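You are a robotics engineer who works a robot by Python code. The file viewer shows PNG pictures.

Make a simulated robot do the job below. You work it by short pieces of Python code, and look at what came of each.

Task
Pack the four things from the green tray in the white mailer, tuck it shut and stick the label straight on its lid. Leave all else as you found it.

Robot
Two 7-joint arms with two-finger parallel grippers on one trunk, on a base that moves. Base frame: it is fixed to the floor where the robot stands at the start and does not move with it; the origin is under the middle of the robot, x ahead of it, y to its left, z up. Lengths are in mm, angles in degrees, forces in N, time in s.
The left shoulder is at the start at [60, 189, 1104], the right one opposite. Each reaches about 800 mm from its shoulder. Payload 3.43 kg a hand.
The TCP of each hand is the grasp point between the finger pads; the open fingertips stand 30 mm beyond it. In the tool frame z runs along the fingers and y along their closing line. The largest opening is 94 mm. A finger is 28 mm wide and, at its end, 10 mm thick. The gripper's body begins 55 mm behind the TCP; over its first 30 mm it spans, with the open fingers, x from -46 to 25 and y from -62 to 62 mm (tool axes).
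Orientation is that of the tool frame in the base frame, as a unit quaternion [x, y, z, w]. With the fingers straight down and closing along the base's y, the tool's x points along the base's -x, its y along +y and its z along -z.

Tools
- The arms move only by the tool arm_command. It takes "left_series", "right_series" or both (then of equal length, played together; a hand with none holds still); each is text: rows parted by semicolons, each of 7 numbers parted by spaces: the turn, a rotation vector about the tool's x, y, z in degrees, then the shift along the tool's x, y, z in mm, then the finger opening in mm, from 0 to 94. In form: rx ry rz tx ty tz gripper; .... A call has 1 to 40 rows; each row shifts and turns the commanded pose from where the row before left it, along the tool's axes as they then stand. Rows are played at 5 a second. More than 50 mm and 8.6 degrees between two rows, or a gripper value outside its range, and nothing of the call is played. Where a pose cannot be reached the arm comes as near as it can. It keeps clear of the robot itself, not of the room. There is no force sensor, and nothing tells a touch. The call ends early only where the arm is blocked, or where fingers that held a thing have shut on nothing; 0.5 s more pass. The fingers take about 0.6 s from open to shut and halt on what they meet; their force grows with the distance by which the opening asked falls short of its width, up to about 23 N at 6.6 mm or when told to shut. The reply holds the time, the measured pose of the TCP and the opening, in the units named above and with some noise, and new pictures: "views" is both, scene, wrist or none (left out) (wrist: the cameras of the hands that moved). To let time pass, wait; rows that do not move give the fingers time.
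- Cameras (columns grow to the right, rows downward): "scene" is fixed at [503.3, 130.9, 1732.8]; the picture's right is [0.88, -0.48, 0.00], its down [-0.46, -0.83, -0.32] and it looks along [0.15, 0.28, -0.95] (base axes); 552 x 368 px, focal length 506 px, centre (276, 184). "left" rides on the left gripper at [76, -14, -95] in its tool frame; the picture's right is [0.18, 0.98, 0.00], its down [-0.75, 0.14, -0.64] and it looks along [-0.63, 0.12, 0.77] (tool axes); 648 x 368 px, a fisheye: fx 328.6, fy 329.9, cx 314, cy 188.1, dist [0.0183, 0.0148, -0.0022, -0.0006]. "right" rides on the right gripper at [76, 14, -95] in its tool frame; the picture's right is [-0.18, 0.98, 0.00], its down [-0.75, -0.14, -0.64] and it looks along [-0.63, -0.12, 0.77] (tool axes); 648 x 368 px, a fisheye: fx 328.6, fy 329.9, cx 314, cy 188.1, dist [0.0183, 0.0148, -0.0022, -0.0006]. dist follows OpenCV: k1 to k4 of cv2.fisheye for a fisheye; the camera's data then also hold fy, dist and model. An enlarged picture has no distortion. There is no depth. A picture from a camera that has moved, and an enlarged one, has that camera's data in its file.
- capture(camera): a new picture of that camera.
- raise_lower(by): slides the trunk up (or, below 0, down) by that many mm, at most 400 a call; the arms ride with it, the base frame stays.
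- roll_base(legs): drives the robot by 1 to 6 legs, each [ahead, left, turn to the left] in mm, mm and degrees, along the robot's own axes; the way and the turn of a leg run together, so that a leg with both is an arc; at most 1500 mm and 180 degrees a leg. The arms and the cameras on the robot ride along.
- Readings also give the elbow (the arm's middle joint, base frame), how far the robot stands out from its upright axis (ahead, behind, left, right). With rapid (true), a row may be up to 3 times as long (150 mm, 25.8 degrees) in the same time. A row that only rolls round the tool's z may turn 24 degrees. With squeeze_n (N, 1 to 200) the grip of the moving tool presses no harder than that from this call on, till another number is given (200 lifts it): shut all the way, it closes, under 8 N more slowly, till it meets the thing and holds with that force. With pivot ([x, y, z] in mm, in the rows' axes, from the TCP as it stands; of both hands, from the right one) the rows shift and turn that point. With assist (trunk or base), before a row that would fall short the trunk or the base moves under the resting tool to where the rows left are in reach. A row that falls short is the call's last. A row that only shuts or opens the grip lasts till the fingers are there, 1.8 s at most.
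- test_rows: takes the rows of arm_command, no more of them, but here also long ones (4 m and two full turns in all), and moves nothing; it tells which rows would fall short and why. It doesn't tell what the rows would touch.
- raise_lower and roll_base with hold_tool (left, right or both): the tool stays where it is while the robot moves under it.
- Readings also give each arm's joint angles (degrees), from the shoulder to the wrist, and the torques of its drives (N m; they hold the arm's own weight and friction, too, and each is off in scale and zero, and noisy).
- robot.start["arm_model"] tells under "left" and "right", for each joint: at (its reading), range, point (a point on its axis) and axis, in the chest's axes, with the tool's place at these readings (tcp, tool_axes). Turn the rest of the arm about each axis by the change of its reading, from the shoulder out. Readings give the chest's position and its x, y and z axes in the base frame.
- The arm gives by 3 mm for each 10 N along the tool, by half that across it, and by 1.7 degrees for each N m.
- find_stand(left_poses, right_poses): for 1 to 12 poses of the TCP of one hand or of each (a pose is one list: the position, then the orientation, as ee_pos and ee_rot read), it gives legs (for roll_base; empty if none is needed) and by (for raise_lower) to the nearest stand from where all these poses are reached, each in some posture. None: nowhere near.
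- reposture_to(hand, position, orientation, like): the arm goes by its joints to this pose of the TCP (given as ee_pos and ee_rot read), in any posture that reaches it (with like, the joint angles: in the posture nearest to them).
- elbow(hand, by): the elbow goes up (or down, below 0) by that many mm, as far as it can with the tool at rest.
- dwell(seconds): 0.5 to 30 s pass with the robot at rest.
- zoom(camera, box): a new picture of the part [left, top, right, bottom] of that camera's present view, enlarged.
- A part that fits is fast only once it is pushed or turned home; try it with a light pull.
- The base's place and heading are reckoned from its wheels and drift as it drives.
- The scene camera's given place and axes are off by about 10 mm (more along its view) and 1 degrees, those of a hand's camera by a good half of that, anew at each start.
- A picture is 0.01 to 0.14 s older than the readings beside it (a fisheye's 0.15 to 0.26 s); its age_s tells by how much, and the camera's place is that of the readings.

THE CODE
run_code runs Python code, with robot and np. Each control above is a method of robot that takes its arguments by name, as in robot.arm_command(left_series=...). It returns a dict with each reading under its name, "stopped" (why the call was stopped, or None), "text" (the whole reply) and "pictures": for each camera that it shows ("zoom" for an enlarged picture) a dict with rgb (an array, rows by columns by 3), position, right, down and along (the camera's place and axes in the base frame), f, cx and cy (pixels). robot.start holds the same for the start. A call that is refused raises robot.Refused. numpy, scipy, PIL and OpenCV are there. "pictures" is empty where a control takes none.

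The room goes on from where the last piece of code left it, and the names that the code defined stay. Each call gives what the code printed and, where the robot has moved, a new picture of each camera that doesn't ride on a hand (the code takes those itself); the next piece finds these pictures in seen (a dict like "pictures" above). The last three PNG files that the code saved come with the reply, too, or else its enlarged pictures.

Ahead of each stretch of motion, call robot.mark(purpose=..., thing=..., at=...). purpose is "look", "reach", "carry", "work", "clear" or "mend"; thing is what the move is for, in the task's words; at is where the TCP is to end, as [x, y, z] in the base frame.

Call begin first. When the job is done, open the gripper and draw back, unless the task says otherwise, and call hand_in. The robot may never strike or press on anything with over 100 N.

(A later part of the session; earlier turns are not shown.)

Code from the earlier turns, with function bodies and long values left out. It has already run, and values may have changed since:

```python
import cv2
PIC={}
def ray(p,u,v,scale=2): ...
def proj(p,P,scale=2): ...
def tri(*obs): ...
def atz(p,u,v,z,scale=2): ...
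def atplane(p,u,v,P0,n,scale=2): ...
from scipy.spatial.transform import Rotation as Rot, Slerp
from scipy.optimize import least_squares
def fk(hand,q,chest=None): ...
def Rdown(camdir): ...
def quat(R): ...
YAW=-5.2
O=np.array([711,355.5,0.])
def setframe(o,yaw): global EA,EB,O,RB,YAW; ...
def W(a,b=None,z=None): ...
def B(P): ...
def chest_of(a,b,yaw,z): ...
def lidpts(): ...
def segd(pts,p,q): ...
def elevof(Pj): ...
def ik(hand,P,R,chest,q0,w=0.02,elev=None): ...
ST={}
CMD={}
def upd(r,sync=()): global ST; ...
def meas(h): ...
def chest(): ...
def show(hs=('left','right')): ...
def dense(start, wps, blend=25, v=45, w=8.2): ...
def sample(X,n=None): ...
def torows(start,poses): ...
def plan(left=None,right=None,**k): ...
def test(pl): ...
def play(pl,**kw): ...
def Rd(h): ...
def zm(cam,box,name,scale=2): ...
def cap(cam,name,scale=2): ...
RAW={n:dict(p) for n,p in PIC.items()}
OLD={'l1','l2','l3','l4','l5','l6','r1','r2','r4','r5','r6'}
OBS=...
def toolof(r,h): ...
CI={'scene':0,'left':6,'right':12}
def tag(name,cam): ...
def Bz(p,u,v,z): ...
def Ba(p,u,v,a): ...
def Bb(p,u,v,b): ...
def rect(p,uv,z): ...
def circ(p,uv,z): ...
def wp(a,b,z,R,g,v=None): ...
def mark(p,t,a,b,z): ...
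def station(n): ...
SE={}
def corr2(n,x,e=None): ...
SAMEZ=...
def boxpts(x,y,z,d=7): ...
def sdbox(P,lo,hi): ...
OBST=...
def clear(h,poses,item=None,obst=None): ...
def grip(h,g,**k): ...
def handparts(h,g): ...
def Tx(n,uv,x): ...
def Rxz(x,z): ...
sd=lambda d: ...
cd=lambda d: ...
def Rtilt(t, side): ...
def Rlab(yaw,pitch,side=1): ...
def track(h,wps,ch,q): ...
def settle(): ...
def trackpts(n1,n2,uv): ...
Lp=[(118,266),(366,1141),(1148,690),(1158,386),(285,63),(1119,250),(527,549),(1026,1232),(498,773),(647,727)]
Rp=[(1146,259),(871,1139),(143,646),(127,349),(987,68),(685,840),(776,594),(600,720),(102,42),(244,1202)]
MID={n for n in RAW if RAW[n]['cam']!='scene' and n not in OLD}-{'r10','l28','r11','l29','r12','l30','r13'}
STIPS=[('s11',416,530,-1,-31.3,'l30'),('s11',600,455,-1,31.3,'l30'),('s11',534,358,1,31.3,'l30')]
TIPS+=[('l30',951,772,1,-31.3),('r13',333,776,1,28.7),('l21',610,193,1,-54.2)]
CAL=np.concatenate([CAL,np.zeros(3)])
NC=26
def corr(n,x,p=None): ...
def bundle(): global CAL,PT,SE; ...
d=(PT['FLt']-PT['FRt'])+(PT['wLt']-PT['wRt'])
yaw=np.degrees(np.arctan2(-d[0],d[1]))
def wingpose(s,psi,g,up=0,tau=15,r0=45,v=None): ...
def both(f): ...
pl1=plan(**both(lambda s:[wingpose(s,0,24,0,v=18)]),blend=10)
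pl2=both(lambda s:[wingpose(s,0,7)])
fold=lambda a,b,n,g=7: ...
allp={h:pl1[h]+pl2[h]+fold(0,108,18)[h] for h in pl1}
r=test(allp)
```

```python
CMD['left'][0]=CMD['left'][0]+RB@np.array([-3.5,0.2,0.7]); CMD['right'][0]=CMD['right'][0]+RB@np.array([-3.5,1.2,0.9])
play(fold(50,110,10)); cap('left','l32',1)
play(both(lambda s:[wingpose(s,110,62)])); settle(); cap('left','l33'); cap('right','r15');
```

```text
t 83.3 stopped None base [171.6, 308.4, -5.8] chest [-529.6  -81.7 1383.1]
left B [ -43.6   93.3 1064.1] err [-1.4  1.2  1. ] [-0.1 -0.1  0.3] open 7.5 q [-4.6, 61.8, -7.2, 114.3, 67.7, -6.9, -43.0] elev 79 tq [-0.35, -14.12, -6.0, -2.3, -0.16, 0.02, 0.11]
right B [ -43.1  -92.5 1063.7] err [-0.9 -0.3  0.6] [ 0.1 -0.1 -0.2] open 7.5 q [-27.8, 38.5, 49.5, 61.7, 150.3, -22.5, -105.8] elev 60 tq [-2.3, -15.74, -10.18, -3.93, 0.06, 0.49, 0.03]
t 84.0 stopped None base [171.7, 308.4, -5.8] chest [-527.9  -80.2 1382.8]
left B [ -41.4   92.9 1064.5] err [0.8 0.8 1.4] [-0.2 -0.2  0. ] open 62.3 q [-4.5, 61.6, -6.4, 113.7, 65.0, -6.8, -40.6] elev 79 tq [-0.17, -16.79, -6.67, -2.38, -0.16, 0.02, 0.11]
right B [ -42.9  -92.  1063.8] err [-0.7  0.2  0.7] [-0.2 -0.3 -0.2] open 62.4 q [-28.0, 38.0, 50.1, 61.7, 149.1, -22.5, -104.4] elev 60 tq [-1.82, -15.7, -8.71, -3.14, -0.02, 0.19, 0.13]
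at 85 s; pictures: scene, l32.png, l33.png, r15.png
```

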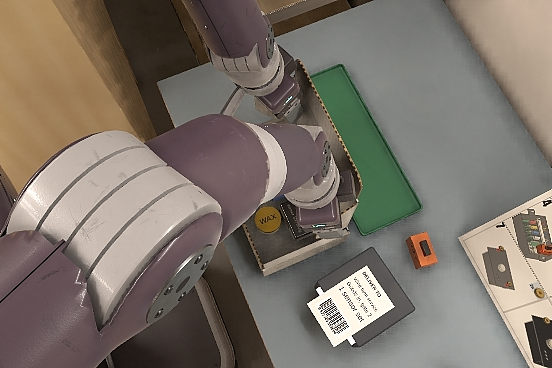

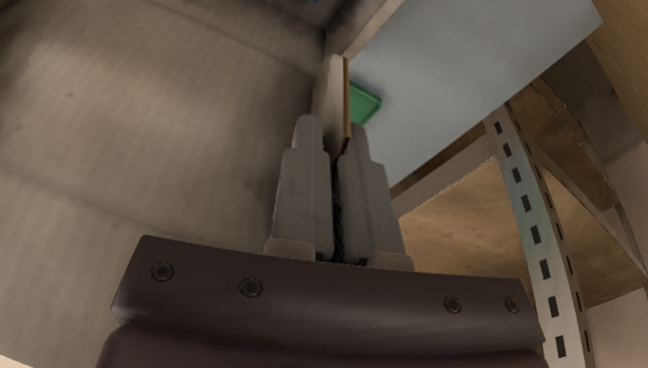

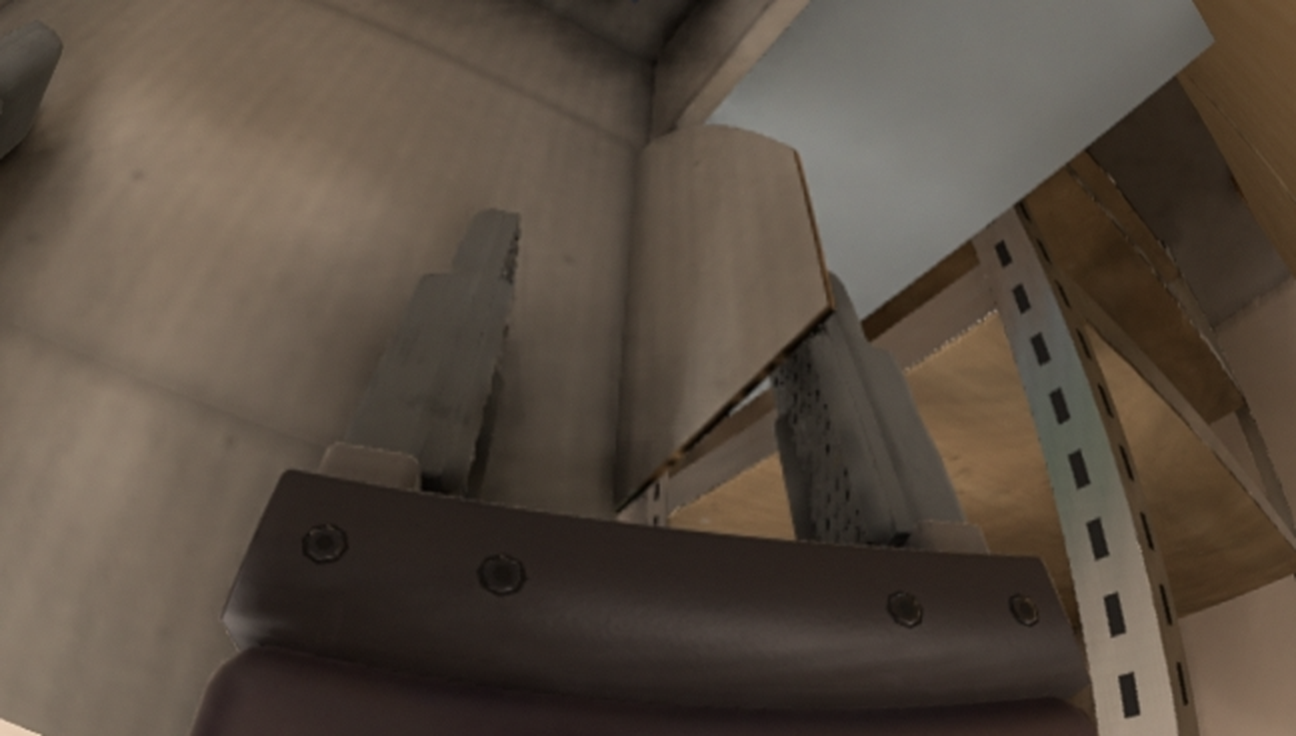

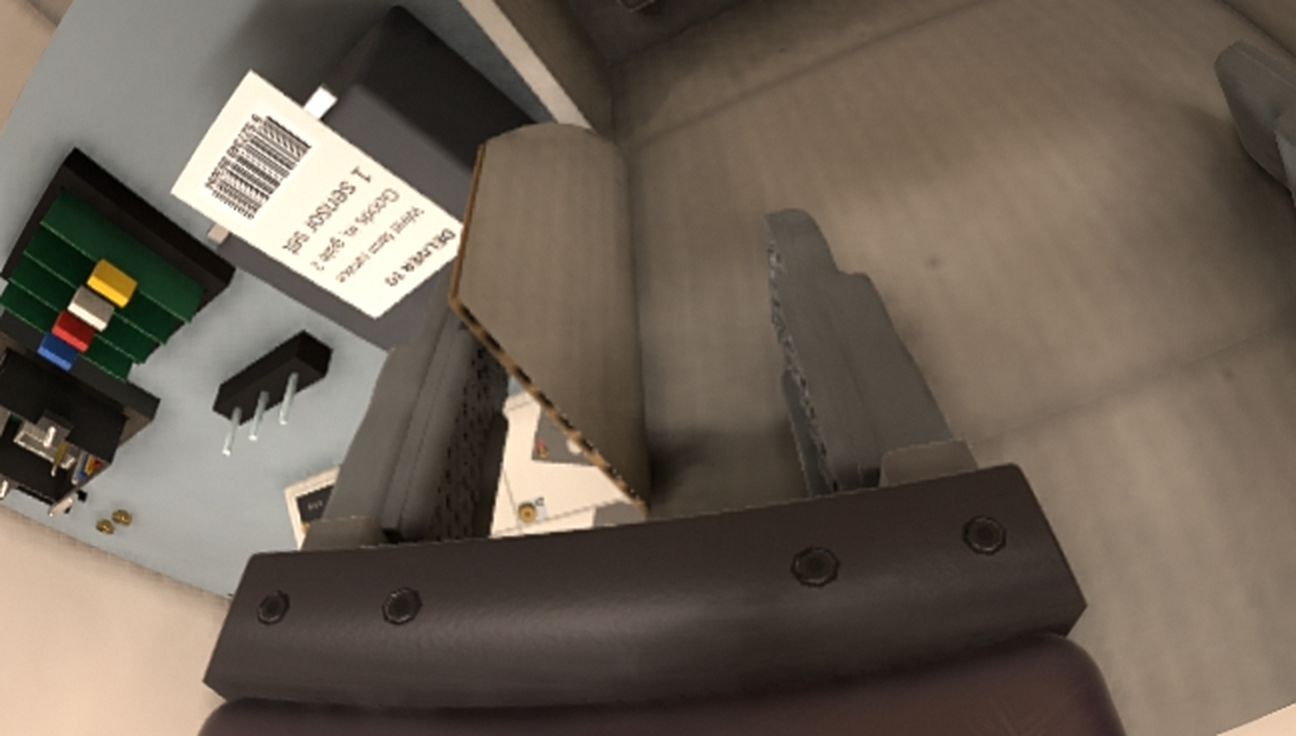

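```python
HZ=935.; LL=147.3; FL_=66.
def lidpt(phi,s,w,b):  # s along lid from hinge, w out of its inner face (mid-plane 0)
    return np.array([1.5-s*sd(phi)-w*cd(phi),b,HZ+s*cd(phi)-w*sd(phi)])
def wingpt(phi,psi,side,s,r,t=1.5): return lidpt(phi,s,r*sd(psi)+t*cd(psi),side*(108+r*cd(psi)-t*sd(psi)))
def flappt(phi,th,r,b,t=0): return lidpt(phi,LL+r*cd(th)-t*sd(th),r*sd(th)+t*cd(th),b)
def fitwing(pic,side,c,t,root=None,scale=2):
    def f(x):
        r=[proj(pic,W(wingpt(x[0],x[1],side,63,62.3)),scale)[0]-c,proj(pic,W(wingpt(x[0],x[1],side,117.5,62.3)),scale)[0]-t]
        if root: r.append(proj(pic,W(wingpt(x[0],x[1],side,140,0.5)),scale)[0]-root)
        return np.concatenate(r)
    s=least_squares(f,[2,70]); print(pic,'lid %.1f wing %.1f'%tuple(s.x),s.fun.round(0)); return s.x
fitwing('l32',1,(343,57),(344,136),None,1)
fitwing('l33',1,(794,151),(830,306),(617,508)); fitwing('r15',-1,(486,143),(458,298),(648,505))
mark('work','side wings of the mailer lid',-42,92,1063)
play(both(lambda s:[wingpose(s,110,88)])); settle(); cap('left','l34'); cap('right','r16');
```

```text
l32 lid 1.1 wing 107.1 [-0.  1.  0. -0.]
l33 lid 2.3 wing 79.5 [-1.  1. -0.  0.  4.  3.]
r15 lid 4.2 wing 78.5 [ 3.  2. -6. -5. 12.  3.]
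t 85.3 stopped None base [171.6, 308.4, -5.8] chest [-528.1  -80.1 1382.9]
left B [ -42.    92.1 1063.7] err [ 0.2 -0.1  0.6] [-0.2 -0.2  0. ] open 88.2 q [-4.6, 61.6, -6.3, 113.7, 65.0, -6.8, -40.5] elev 79 tq [-0.19, -15.76, -6.81, -1.99, 0.01, -0.06, 0.07]
right B [ -42.9  -91.7 1064.2] err [-0.7  0.5  1.1] [-0.2 -0.3 -0.2] open 88.5 q [-28.0, 38.1, 50.0, 61.7, 149.2, -22.6, -104.5] elev 60 tq [-1.31, -15.04, -9.3, -3.59, -0.02, 0.12, 0.08]
at 86 s; pictures: scene, l34.png, r16.png
```

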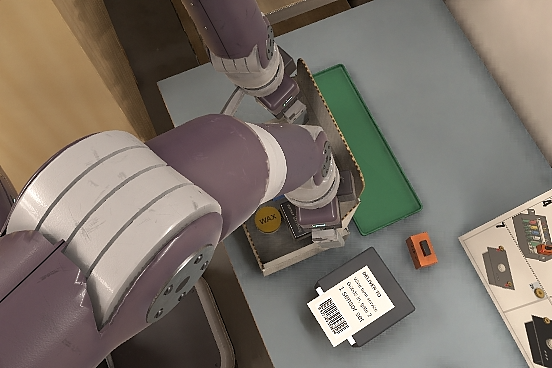

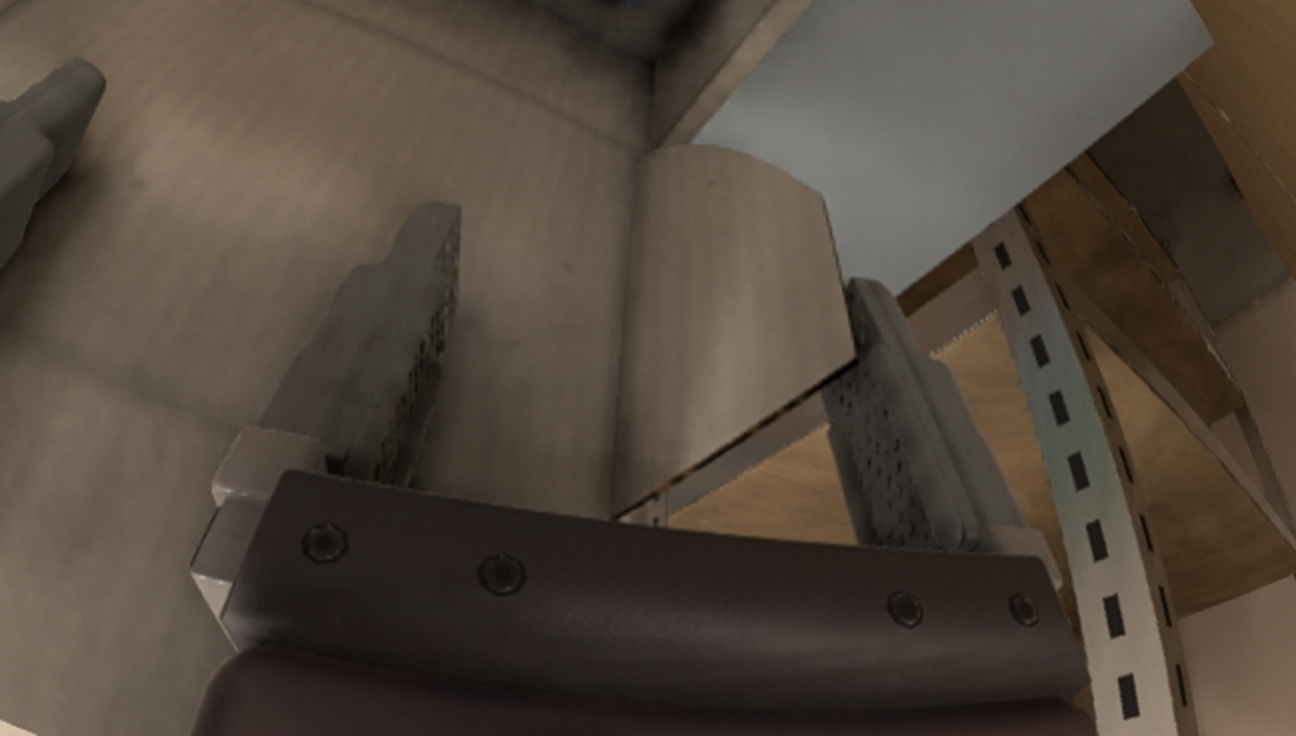

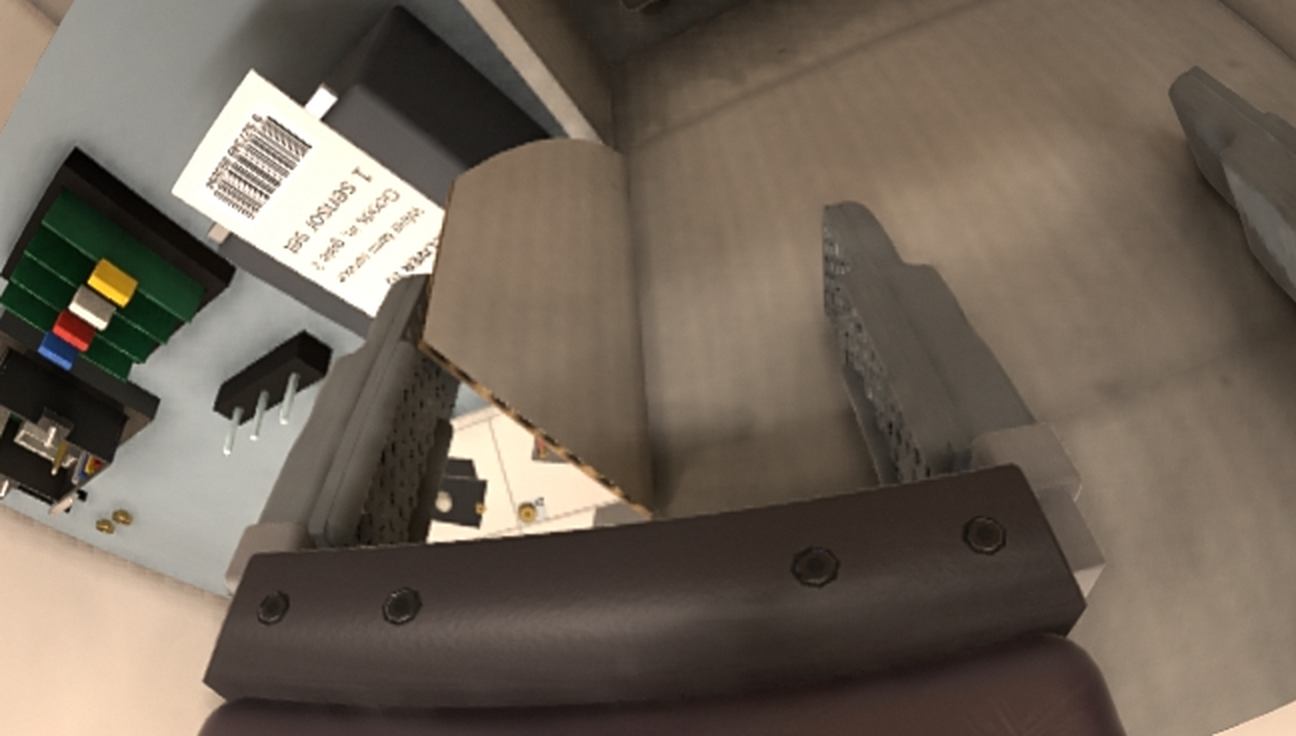

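```python
xl=fitwing('l34',1,(821,194),(856,358)); xr=fitwing('r16',-1,(456,180),(424,340))
for h,s,x in (('left',1,xl),('right',-1,xr)):
    P,R=meas(h); print(h,((W(wingpt(x[0],x[1],s,117.5,62.3,-1.5))-P)@R).round(1))
zm('left',[380,110,480,230],'l35',1); zm('right',[165,110,265,230],'r17',1); zm('scene',[290,190,380,250],'s12');
```

```text
l34 lid 0.6 wing 67.8 [ 0.  1. -0. -1.]
r16 lid 3.3 wing 65.5 [ 5.  4. -2. -2.]
left [ 2.9 43.5 11.1]
right [  6.1 -47.2  14.1]
l35 4.91 times; it has an f, cx and cy of its own 1613.4 -292.4 423.7 (648, 648, 3)
r17 4.99 times; it has an f, cx and cy of its own 1640.7 852.4 423.5 (648, 648, 3)
s12 6.13 times; it has an f, cx and cy of its own 3100.6 -85.9 -36.8 (368, 552, 3)
at 86 s; pictures: l35.png, r17.png, s12.png
```

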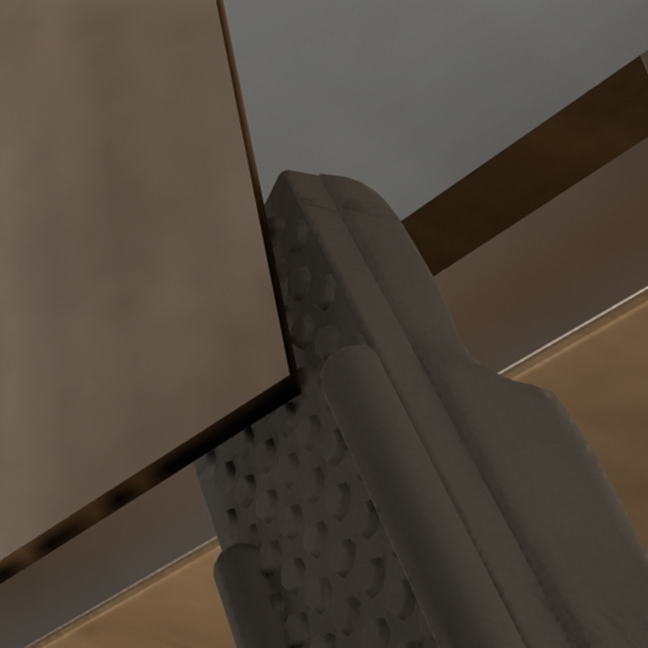

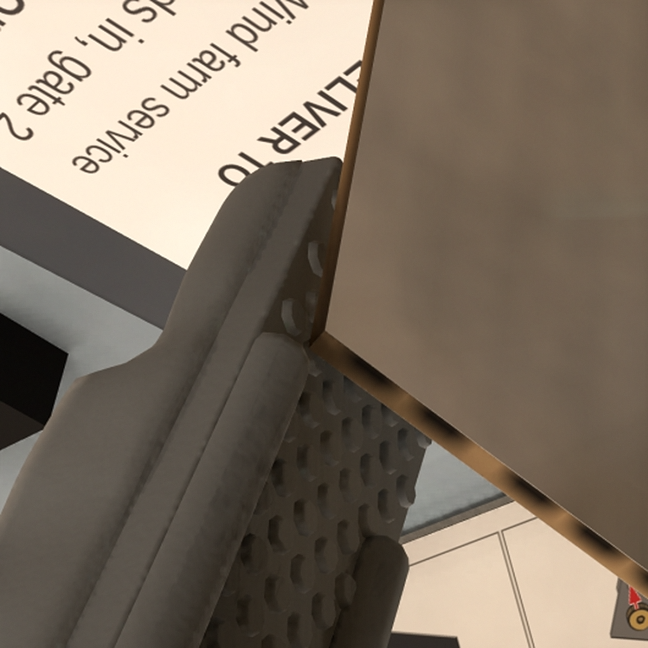

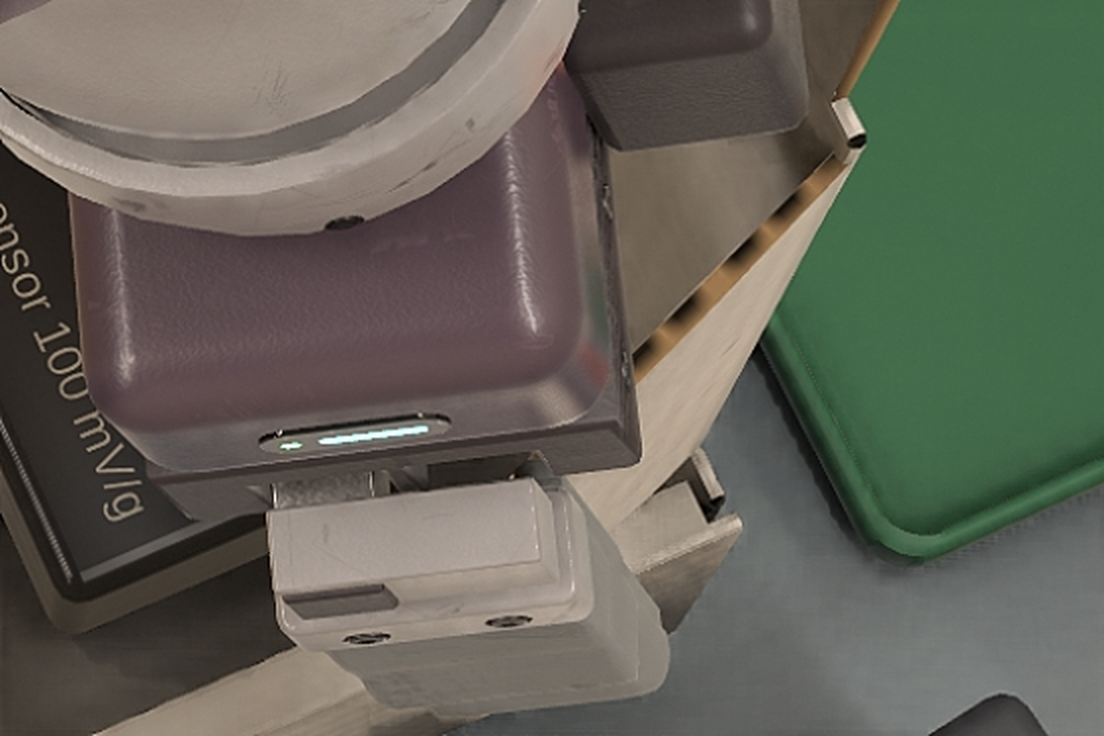

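```python
HZ=933.3; LL=148.4
def swing(w_,phi):
    Z=Rot.from_rotvec(-EB*np.radians(phi)).as_matrix(); c=W(1.5,0,HZ)
    return [Z@(w_[0]-c)+c,Z@w_[1]]+list(w_[2:])
print(B(swing(wingpose(1,94,0),58)[0]))
p1=both(lambda s:[wingpose(s,x,g) for x,g in ((107,66),(102,42),(97,20),(94,12))])
phis=[2,6,11,16,21,26,31,36,41,46,51,55,57]
p2=both(lambda s:[swing(wingpose(s,94,0),x) for x in phis])
test({h:p1[h]+p2[h] for h in p1})
for h in p1:
    q=np.array(ST[h+'_joint angles'],float)
    for i,p in enumerate(p1[h]+p2[h]):
        q,e=ik(h,p[0],p[1],chest(),q)
        if i%4==0: print(h,i,round(e,1),q.round(),B(fk(h,q,chest())[2][[3,5]]).tolist())
OB2={k:OBST[k] for k in ('shelf','cab','chest')}
OB2.update(wallL=([-153,111,859],[3,120,934]),wallR=([-153,-120,859],[3,-111,934]),front=([-153,-120,859],[-149.7,120,932]),table=([-200,-1100,830],[400,318,859]),disp=([-90,-292,859],[40,-155,933]),label=([-114,-271,930],[-80,-193,933]))
for h in p1: clear(h,p1[h]+p2[h],obst=OB2)
```

```text
[-133.2  104.8  962.8]
17 rows: right hand would fall short: row 16 (row 16: the arm would meet the robot's body; short by 7.0 mm and 3.0 degrees; the last pose is in reach with the trunk moved by -50.0 mm; with assist the robot looks for a place from which the rows are in reach)
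left 0 0.0 [ -4.  61.  -5. 113.  60.  -6. -39.] [[-178.8, 85.1, 1520.2], [-93.7, 79.0, 1261.2]]
left 4 0.0 [ -0.  37.  40.  89.  25.  -3. -20.] [[-209.1, 102.5, 1511.3], [-109.2, 101.1, 1257.5]]
left 8 0.0 [ -1.  32.  60.  91.   3. -40.   3.] [[-225.3, 101.3, 1476.0], [-208.7, 101.1, 1203.8]]
left 12 0.0 [ -1.  47.  73.  79.   3. -75.   4.] [[-232.2, 99.1, 1382.5], [-288.5, 101.1, 1115.6]]
left 16 0.0 [ -2.  69.  75.  59.   3. -95.   5.] [[-254.0, 97.8, 1291.2], [-327.5, 101.1, 1028.6]]
right 0 0.0 [ -27.   39.   49.   63.  150.  -21. -109.] [[-239.8, -153.5, 1479.1], [-93.6, -79.0, 1261.2]]
right 4 0.0 [ -26.   34.   54.   65.  144.  -14. -117.] [[-245.9, -165.4, 1484.6], [-109.1, -101.1, 1257.5]]
right 8 0.0 [-33.  17.  95.  46.  66. -22. -32.] [[-318.9, -172.7, 1442.8], [-208.6, -101.0, 1203.8]]
right 12 0.0 [-43.  36.  95.  44.  47. -52.  -1.] [[-331.3, -141.2, 1382.0], [-288.5, -101.0, 1115.6]]
right 16 0.0 [-50.  63.  89.  28.  51. -72.   3.] [[-350.2, -128.3, 1299.1], [-327.5, -101.0, 1028.6]]
clear {'shelf': (np.float64(163.6), 'body', 16), 'cab': (np.float64(148.8), 'body', 16), 'chest': (np.float64(45.0), 'wrist', 11), 'wallL': (np.float64(8.0), 'f+', 16), 'wallR': (np.float64(170.3), 'body', 16), 'front': (np.float64(21.9), 'f+', 16), 'table': (np.float64(57.5), 'cam', 16), 'disp': (np.float64(227.2), 'f-', 0), 'label': (np.float64(259.1), 'body', 16)}
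clear {'shelf': (np.float64(338.2), 'cam', 0), 'cab': (np.float64(337.6), 'cam', 0), 'chest': (np.float64(45.0), 'wrist', 11), 'wallL': (np.float64(170.3), 'body', 16), 'wallR': (np.float64(8.0), 'f-', 16), 'front': (np.float64(21.9), 'f-', 16), 'table': (np.float64(57.5), 'cam', 16), 'disp': (np.float64(45.7), 'f-', 16), 'label': (np.float64(77.8), 'f-', 16)}
at 86 s; pictures: scene
```

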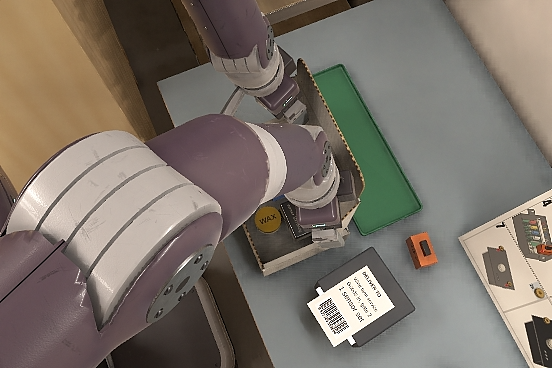

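```python
mark('work','side wings of the mailer lid',-42,92,1063)
r=robot.roll_base(legs=[[-80,0,0]],hold_tool='both'); upd(r); show()
def avgsync(hs,n=6):
    # readings of calls that move nothing
    acc={h:[] for h in hs}
    for i in range(n):
        r=robot.capture(camera='scene')
        if 'left_ee_pos' in r:
            for h in hs: acc[h].append(r[h+'_ee_pos'])
    return acc
print(avgsync(['left'],2))
def rel(w_,d,g=None): return [w_[0]+RB@np.array(d,float),w_[1],w_[2] if g is None else g]
out=both(lambda s:[swing(wingpose(s,94,14,32),57),rel(swing(wingpose(s,94,14,32),57),[0,s*30,0]),rel(swing(wingpose(s,94,14,32),57),[0,s*60,0])])
test({h:p1[h]+p2[h]+out[h] for h in p1})
cap('left','l36'); cap('right','r18');
```

```text
t 88.0 stopped None base [83.3, 321.5, -6.1] chest [-608.7  -79.9 1382.8]
left B [ -44.8   91.9 1063.8] err [-2.6 -0.2  0.7] [-0.2 -0.2 -0.2] open 88.2 q [-3.7, 71.7, -14.0, 95.8, 154.4, -13.8, -131.6] elev 64 tq [-0.58, -18.04, -8.56, -3.21, -0.2, 0.45, 0.09]
right B [ -44.4  -95.1 1062.8] err [-2.1 -2.9 -0.3] [-0.3 -0.2 -0.3] open 88.6 q [-23.6, 55.8, 33.0, 49.5, 159.8, -31.9, -120.5] elev 48 tq [-1.42, -18.28, -9.87, -4.26, -0.14, 0.31, 0.11]
{'left': []}
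20 rows: left hand would fall short: row 9 (row 9: joint 3 at its end (1 is at the shoulder); short by 10.0 mm and 4.0 degrees; another posture of the arm reaches the last pose; with assist the robot looks for a place from which the rows are in reach)
at 88 s; pictures: scene, l36.png, r18.png
```

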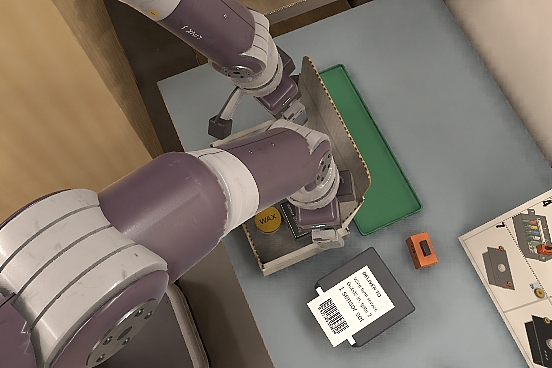

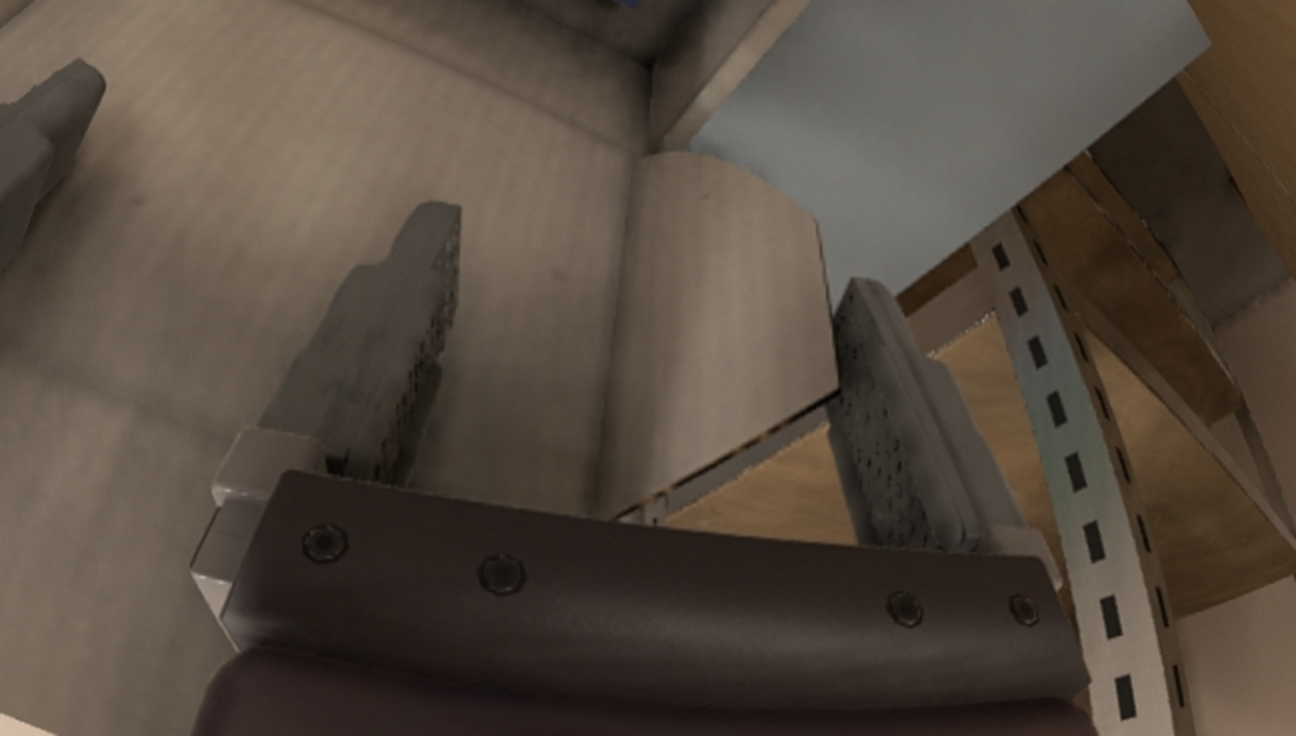

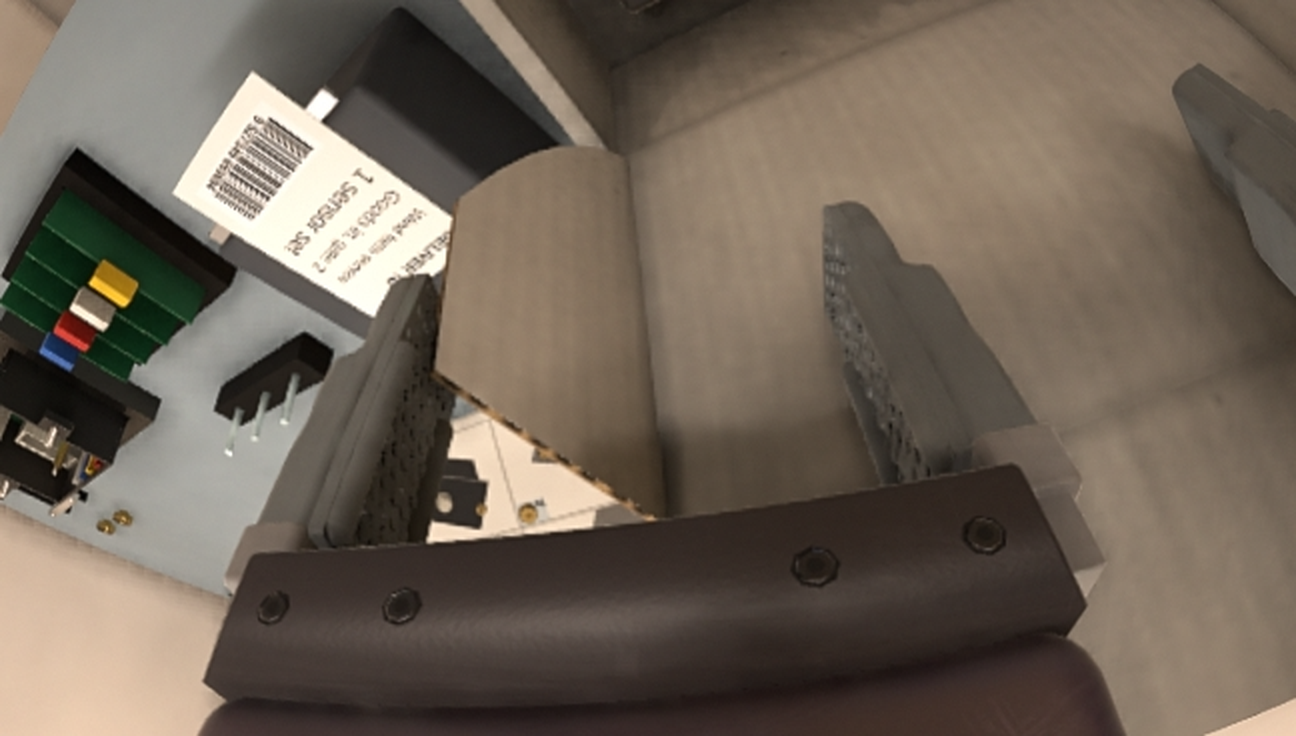

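```python
def fitwing(pic,side,c,t,root=None,scale=2):
    def f(x):
        r=[proj(pic,W(wingpt(x[0],x[1],side,64.7,62.3)),scale)[0]-c,proj(pic,W(wingpt(x[0],x[1],side,119.2,62.3)),scale)[0]-t]
        if root: r.append(proj(pic,W(wingpt(x[0],x[1],side,141.8,0.5)),scale)[0]-root)
        return np.concatenate(r)
    s=least_squares(f,[2,70]); print(pic,'lid %.1f wing %.1f'%tuple(s.x),s.fun.round(0)); return s.x
xl=fitwing('l36',1,(815,219),(838,390)); xr=fitwing('r18',-1,(461,199),(438,369))
for h,s,x in (('left',1,xl),('right',-1,xr)):
    P,R=meas(h); print(h,((W(wingpt(x[0],x[1],s,119.2,62.3,-1.5))-P)@R).round(1))
print('label before',Bz('r16',252,70,931.9),Bz('r16',172,190,931.9),'after',Bz('r18',253,73,931.9),Bz('r18',174,191,931.9))
print('table corner before',Bz('l34',1213,43,859),'after',Bz('l36',1211,44,859))
def swingpath(s,p0,p1_,f0,f1,step=3,end=57):
    ph=np.append(np.arange(step,end,step),end)
    return [swing(wingpose(s,np.interp(x,[f0,f1],[p0,p1_]),0),x) for x in ph]
for p0,f0,f1,step in ((110,20,45,3),(106,20,45,3),(102,20,45,3),(100,20,45,2),(96,20,45,2)):
    pre=both(lambda s:[wingpose(s,110+(p0-110)*k,g) for k,g in ((.2,66),(.5,42),(.8,20),(1,12))])
    print(p0,step,end=' '); test({h:pre[h]+swingpath(s,p0,95,f0,f1,step)+out[h] for h,s in (('left',1),('right',-1))})
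```

```text
l36 lid -1.6 wing 64.8 [-1.  1.  0. -1.]
r18 lid 0.3 wing 63.3 [ 4.  4. -1. -2.]
left [-6.3 43.5 11.6]
right [ -2.5 -43.   11.8]
label before [-112.2 -197.6  931.9] [-102.1 -271.4  931.9] after [-111.3 -199.3  931.9] [-101.5 -272.8  931.9]
table corner before [-195.8  314.6  859. ] after [-197.4  313.9  859. ]
110 3 26 rows: every row is in reach
106 3 26 rows: left hand would fall short: row 11 (row 11: joint 3 at its end (1 is at the shoulder); short by 5.0 mm and 2.0 degrees; another posture of the arm reaches the last pose; with assist the robot looks for a place from which the rows are in reach)
102 3 26 rows: left hand would fall short: row 11 (row 11: joint 3 at its end (1 is at the shoulder); short by 7.0 mm and 3.0 degrees; another posture of the arm reaches the last pose; with assist the robot looks for a place from which the rows are in reach)
100 2 36 rows: left hand would fall short: row 14 (row 14: joint 3 at its end (1 is at the shoulder); short by 4.0 mm and 2.0 degrees; another posture of the arm reaches the last pose; with assist the robot looks for a place from which the rows are in reach)
96 2 36 rows: every row is in reach
at 88 s; pictures: scene
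```

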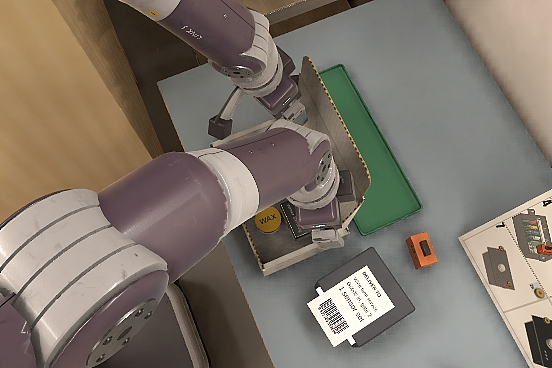

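```python
setframe(O-EB*1.0,YAW)
play(both(lambda s:[wingpose(s,110,g) for g in (74,58,42,26,12)])); settle(); cap('left','l37'); cap('right','r19');
```

```text
t 91.5 stopped None base [83.5, 321.4, -6.1] chest [-608.1  -78.3 1384.4]
left B [ -43.9   92.3 1063.5] err [-1.7  0.1  0.4] [-0.3 -0.   0. ] open 13.8 q [-3.8, 71.5, -13.8, 95.9, 154.9, -13.8, -131.9] elev 64 tq [-0.77, -18.48, -8.34, -3.1, -0.06, 0.5, 0.13]
right B [ -44.7  -92.2 1063.1] err [-2.5 -0.1 -0. ] [-0.3 -0.2 -0.2] open 13.9 q [-23.6, 55.8, 32.9, 49.7, 159.8, -32.0, -120.4] elev 48 tq [-1.81, -18.21, -10.39, -4.78, 0.0, 0.36, 0.13]
at 92 s; pictures: scene, l37.png, r19.png
```

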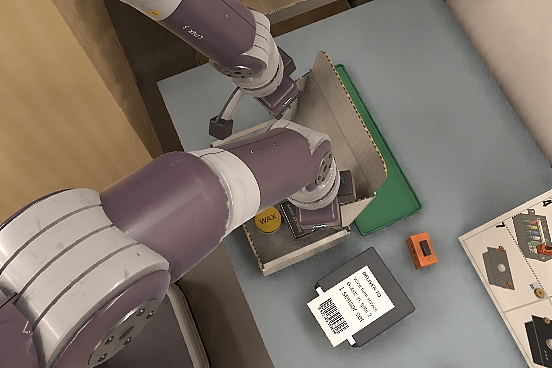

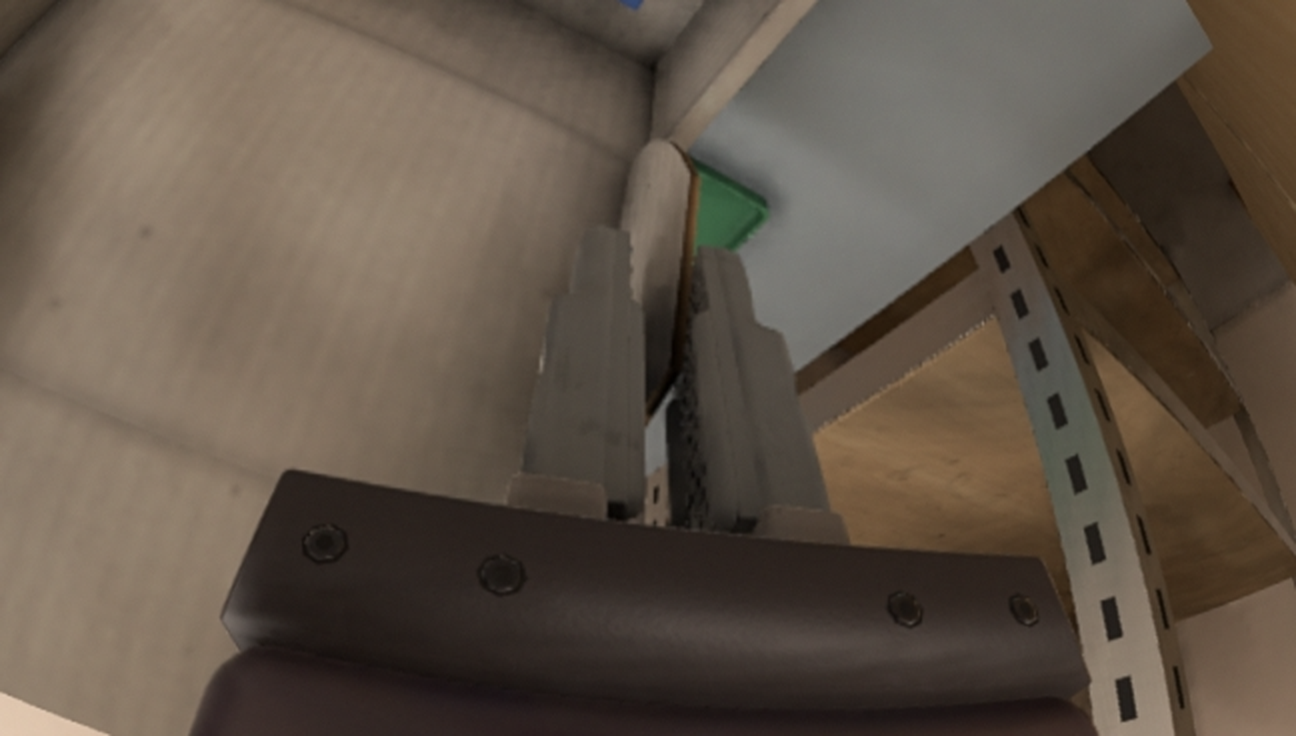

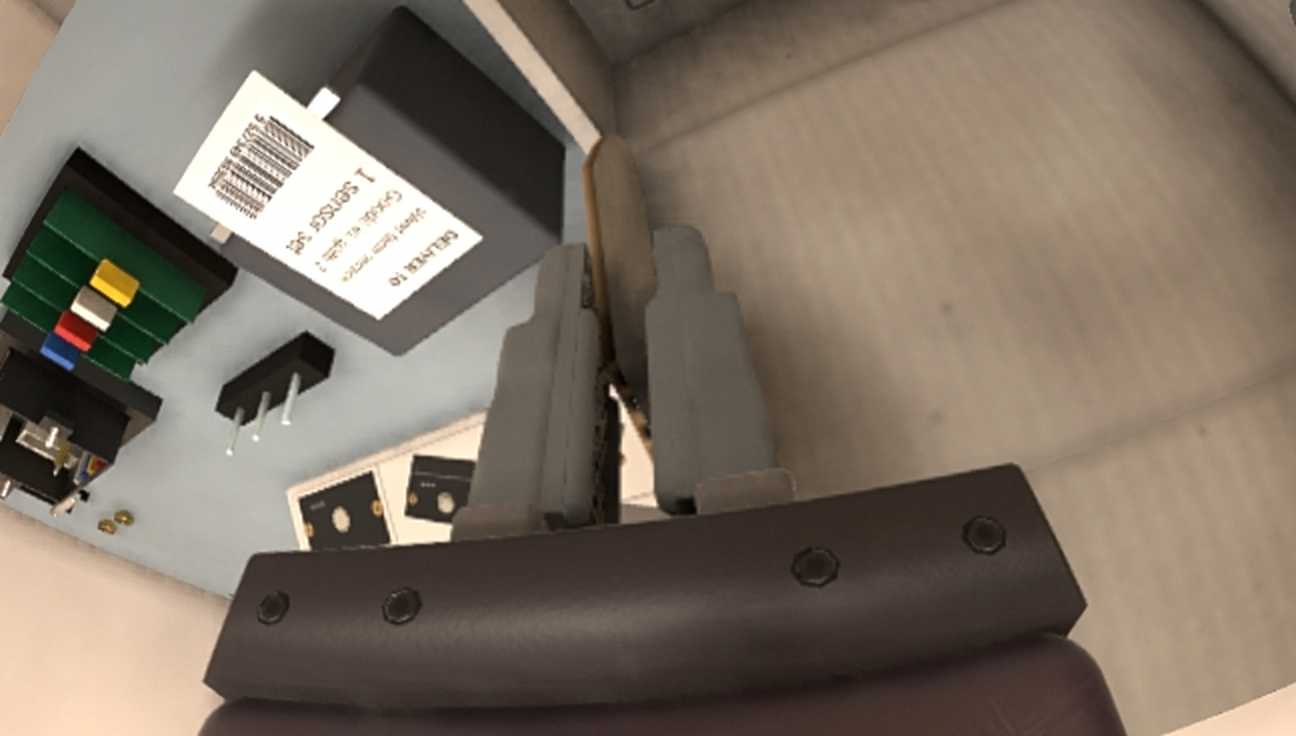

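```python
xl=fitwing('l37',1,(690,173),(669,378)); xr=fitwing('r19',-1,(593,163),(616,362))
for h,s,x in (('left',1,xl),('right',-1,xr)):
    P,R=meas(h); print(h,[((W(wingpt(x[0],x[1],s,ss,62.3,-1.5))-P)@R).round(1) for ss in (119.2,100)])
PIC['sc']=corr('sc',CAL,dict(seen['scene'],cam='scene')); print(Bb('s0',321.5*2,51*2,92))
zm('left',[300,120,390,230],'l38',1); zm('right',[260,120,350,230],'r20',1);
```

```text
l37 lid -7.8 wing 101.3 [ 0.  6. -1. -4.]
r19 lid -6.9 wing 99.7 [ 0.  3.  0. -2.]
left [array([-1.6,  4.3,  4.3]), array([ 5.7,  5.3, 22. ])]
right [array([-0.5, -6.6,  4.5]), array([ 6.6, -7.3, 22.3])]
[  25.4   92.  1148.5]
l38 5.75 times; it has an f, cx and cy of its own 1891.0 139.2 402.0 (648, 648, 3)
r20 5.81 times; it has an f, cx and cy of its own 1908.4 378.0 402.3 (648, 648, 3)
at 92 s; pictures: l38.png, r20.png
```

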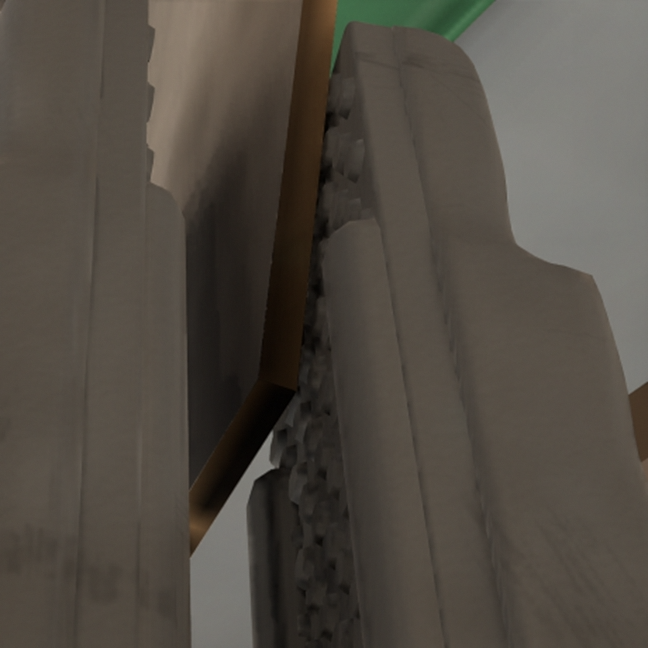

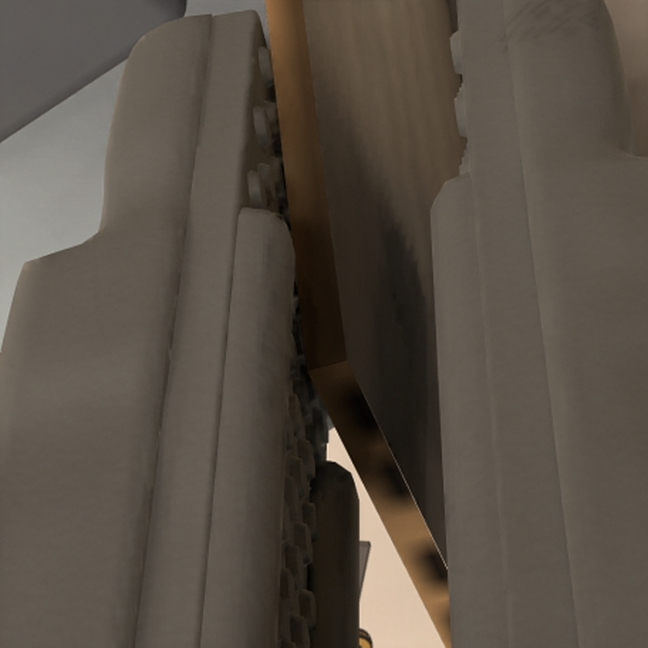

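```python
CMD['left'][0]=CMD['left'][0]+RB@np.array([-2.0,0,0]); CMD['right'][0]=CMD['right'][0]+RB@np.array([-2.2,0,0])
for h in ('left','right'): print(B(swing(CMD[h],7.3)[0]))
pp=B(swing(CMD['left'],7.3)[0]); RT=np.hypot(pp[0]-1.5,pp[1]-108); ZT=pp[2]; T2=22.3; print(RT,ZT)
def wg(s,phi,psi,g,up=0):
    e=np.array([-sd(psi),s*cd(psi),0]); z=-e*sd(T2)+np.array([0,0,-cd(T2)])
    p=np.array([1.5,s*108,ZT])+e*RT-z*up
    return swing(wp(*p,Rxz(e,z),g),phi)
PE=52
def swp(s,p0,f0,f1,step):
    ph=np.concatenate([[-6],np.arange(-6+step,PE-1,step),[PE-1,PE]]); return [wg(s,x,np.interp(x,[f0,f1],[p0,95]),0) for x in ph]
out=both(lambda s:[wg(s,PE,95,14,34),rel(wg(s,PE,95,14,34),[0,s*30,0]),rel(wg(s,PE,95,14,34),[0,s*60,0])])
for p0,f0,f1,step in ((104,15,42,3),(106,15,42,3),(107,20,45,3),(106,15,42,2.3)):
    pl={h:[wg(s,-7.3,p0,12)]+swp(s,p0,f0,f1,step)+out[h] for h,s in (('left',1),('right',-1))}; print(p0,step,end=' '); test(pl)
for h in pl: clear(h,pl[h],obst=OB2)
```

```text
[ -60.3   92.2 1056.3]
[ -60.5  -92.2 1056.2]
63.78777312306803 1056.3
104 3 25 rows: every row is in reach
106 3 25 rows: every row is in reach
107 3 25 rows: every row is in reach
106 2.3 31 rows: every row is in reach
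clear {'shelf': (np.float64(107.6), 'body', 30), 'cab': (np.float64(87.1), 'body', 30), 'chest': (np.float64(44.4), 'wrist', 17), 'wallL': (np.float64(2.7), 'f+', 27), 'wallR': (np.float64(166.1), 'body', 27), 'front': (np.float64(14.6), 'f+', 28), 'table': (np.float64(50.5), 'cam', 27), 'disp': (np.float64(229.0), 'body', 27), 'label': (np.float64(255.3), 'body', 27)}
clear {'shelf': (np.float64(336.9), 'cam', 0), 'cab': (np.float64(319.4), 'cam', 10), 'chest': (np.float64(44.4), 'wrist', 17), 'wallL': (np.float64(166.1), 'body', 27), 'wallR': (np.float64(2.7), 'f-', 27), 'front': (np.float64(14.6), 'f-', 28), 'table': (np.float64(50.5), 'cam', 27), 'disp': (np.float64(46.0), 'f-', 28), 'label': (np.float64(34.9), 'f-', 30)}
at 92 s; pictures: scene
```

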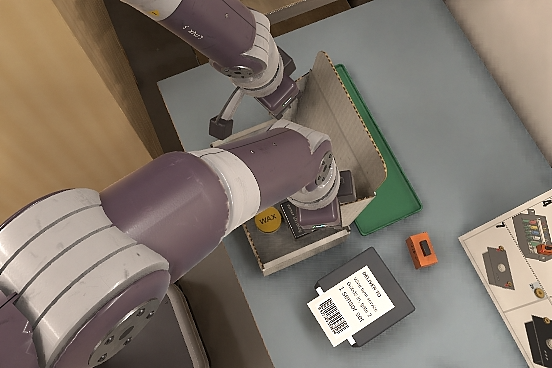

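```python
e=B(wg(1,PE,95,0)[0]); mark('work','mailer lid with its side wings',*e)
play(both(lambda s:[wg(s,-7.3,105,12)]))
play(both(lambda s:[wg(s,-7.3,105,0)]),squeeze_n=8)
SW=both(lambda s:swp(s,105,15,42,3))
pl={h:SW[h][:13] for h in SW}; r=test(pl); assert 'every row is in reach' in r['text']
play(pl); cap('left','l39'); cap('right','r21');
```

```text
t 92.7 stopped None base [83.5, 321.4, -6.2] chest [-608.1  -78.4 1384.3]
left B [ -43.4   92.1 1063.4] err [0.6 0.7 0.3] [-0.2 -0.2 -0.1] open 13.8 q [-4.1, 71.4, -13.6, 95.8, 151.7, -13.8, -134.2] elev 64 tq [-0.92, -18.4, -8.72, -3.48, -0.09, 0.49, 0.07]
right B [ -44.4  -92.2 1063. ] err [-0.4 -0.7 -0.1] [-0.4 -0.5 -0.3] open 13.9 q [-23.9, 56.0, 32.5, 50.0, 158.1, -32.1, -124.1] elev 49 tq [-2.09, -17.67, -10.14, -4.59, 0.06, 0.25, 0.08]
t 93.4 stopped None base [83.5, 321.4, -6.1] chest [-608.1  -78.5 1384.4]
left B [ -43.7   92.1 1063.5] err [0.3 0.6 0.4] [-0.4  0.  -0.2] open 6.7 q [-4.0, 71.4, -13.6, 95.7, 152.6, -14.0, -134.9] elev 64 tq [-0.58, -18.44, -8.41, -3.26, -0.05, 0.5, 0.03]
right B [ -44.5  -92.4 1063. ] err [-0.5 -0.9 -0.1] [-0.1 -0.5 -0.3] open 6.4 q [-23.8, 55.9, 32.6, 50.1, 158.4, -31.8, -124.2] elev 49 tq [-2.21, -17.78, -10.36, -4.79, 0.0, 0.3, 0.08]
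13 rows: every row is in reach
t 96.8 stopped None base [83.5, 321.4, -6.1] chest [-611.   -78.8 1380.2]
left B [-115.5   96.4 1008.9] err [-1.  -1.1  0.5] [-0.4 -0.1 -0.6] open 6.7 q [-4.5, 69.3, 19.3, 105.9, 7.6, -66.6, 8.8] elev 104 tq [-0.07, -15.16, -5.91, -1.1, -0.35, -0.65, 0.03]
right B [-115.8  -99.6 1009.1] err [-1.4 -2.1  0.7] [-0.2 -0.4 -0.1] open 6.4 q [-34.1, 39.0, 96.7, 19.7, 57.4, -35.6, -20.3] elev 65 tq [-0.66, -12.22, -6.91, -3.53, -0.21, -0.41, 0.08]
at 97 s; pictures: scene, l39.png, r21.png
```

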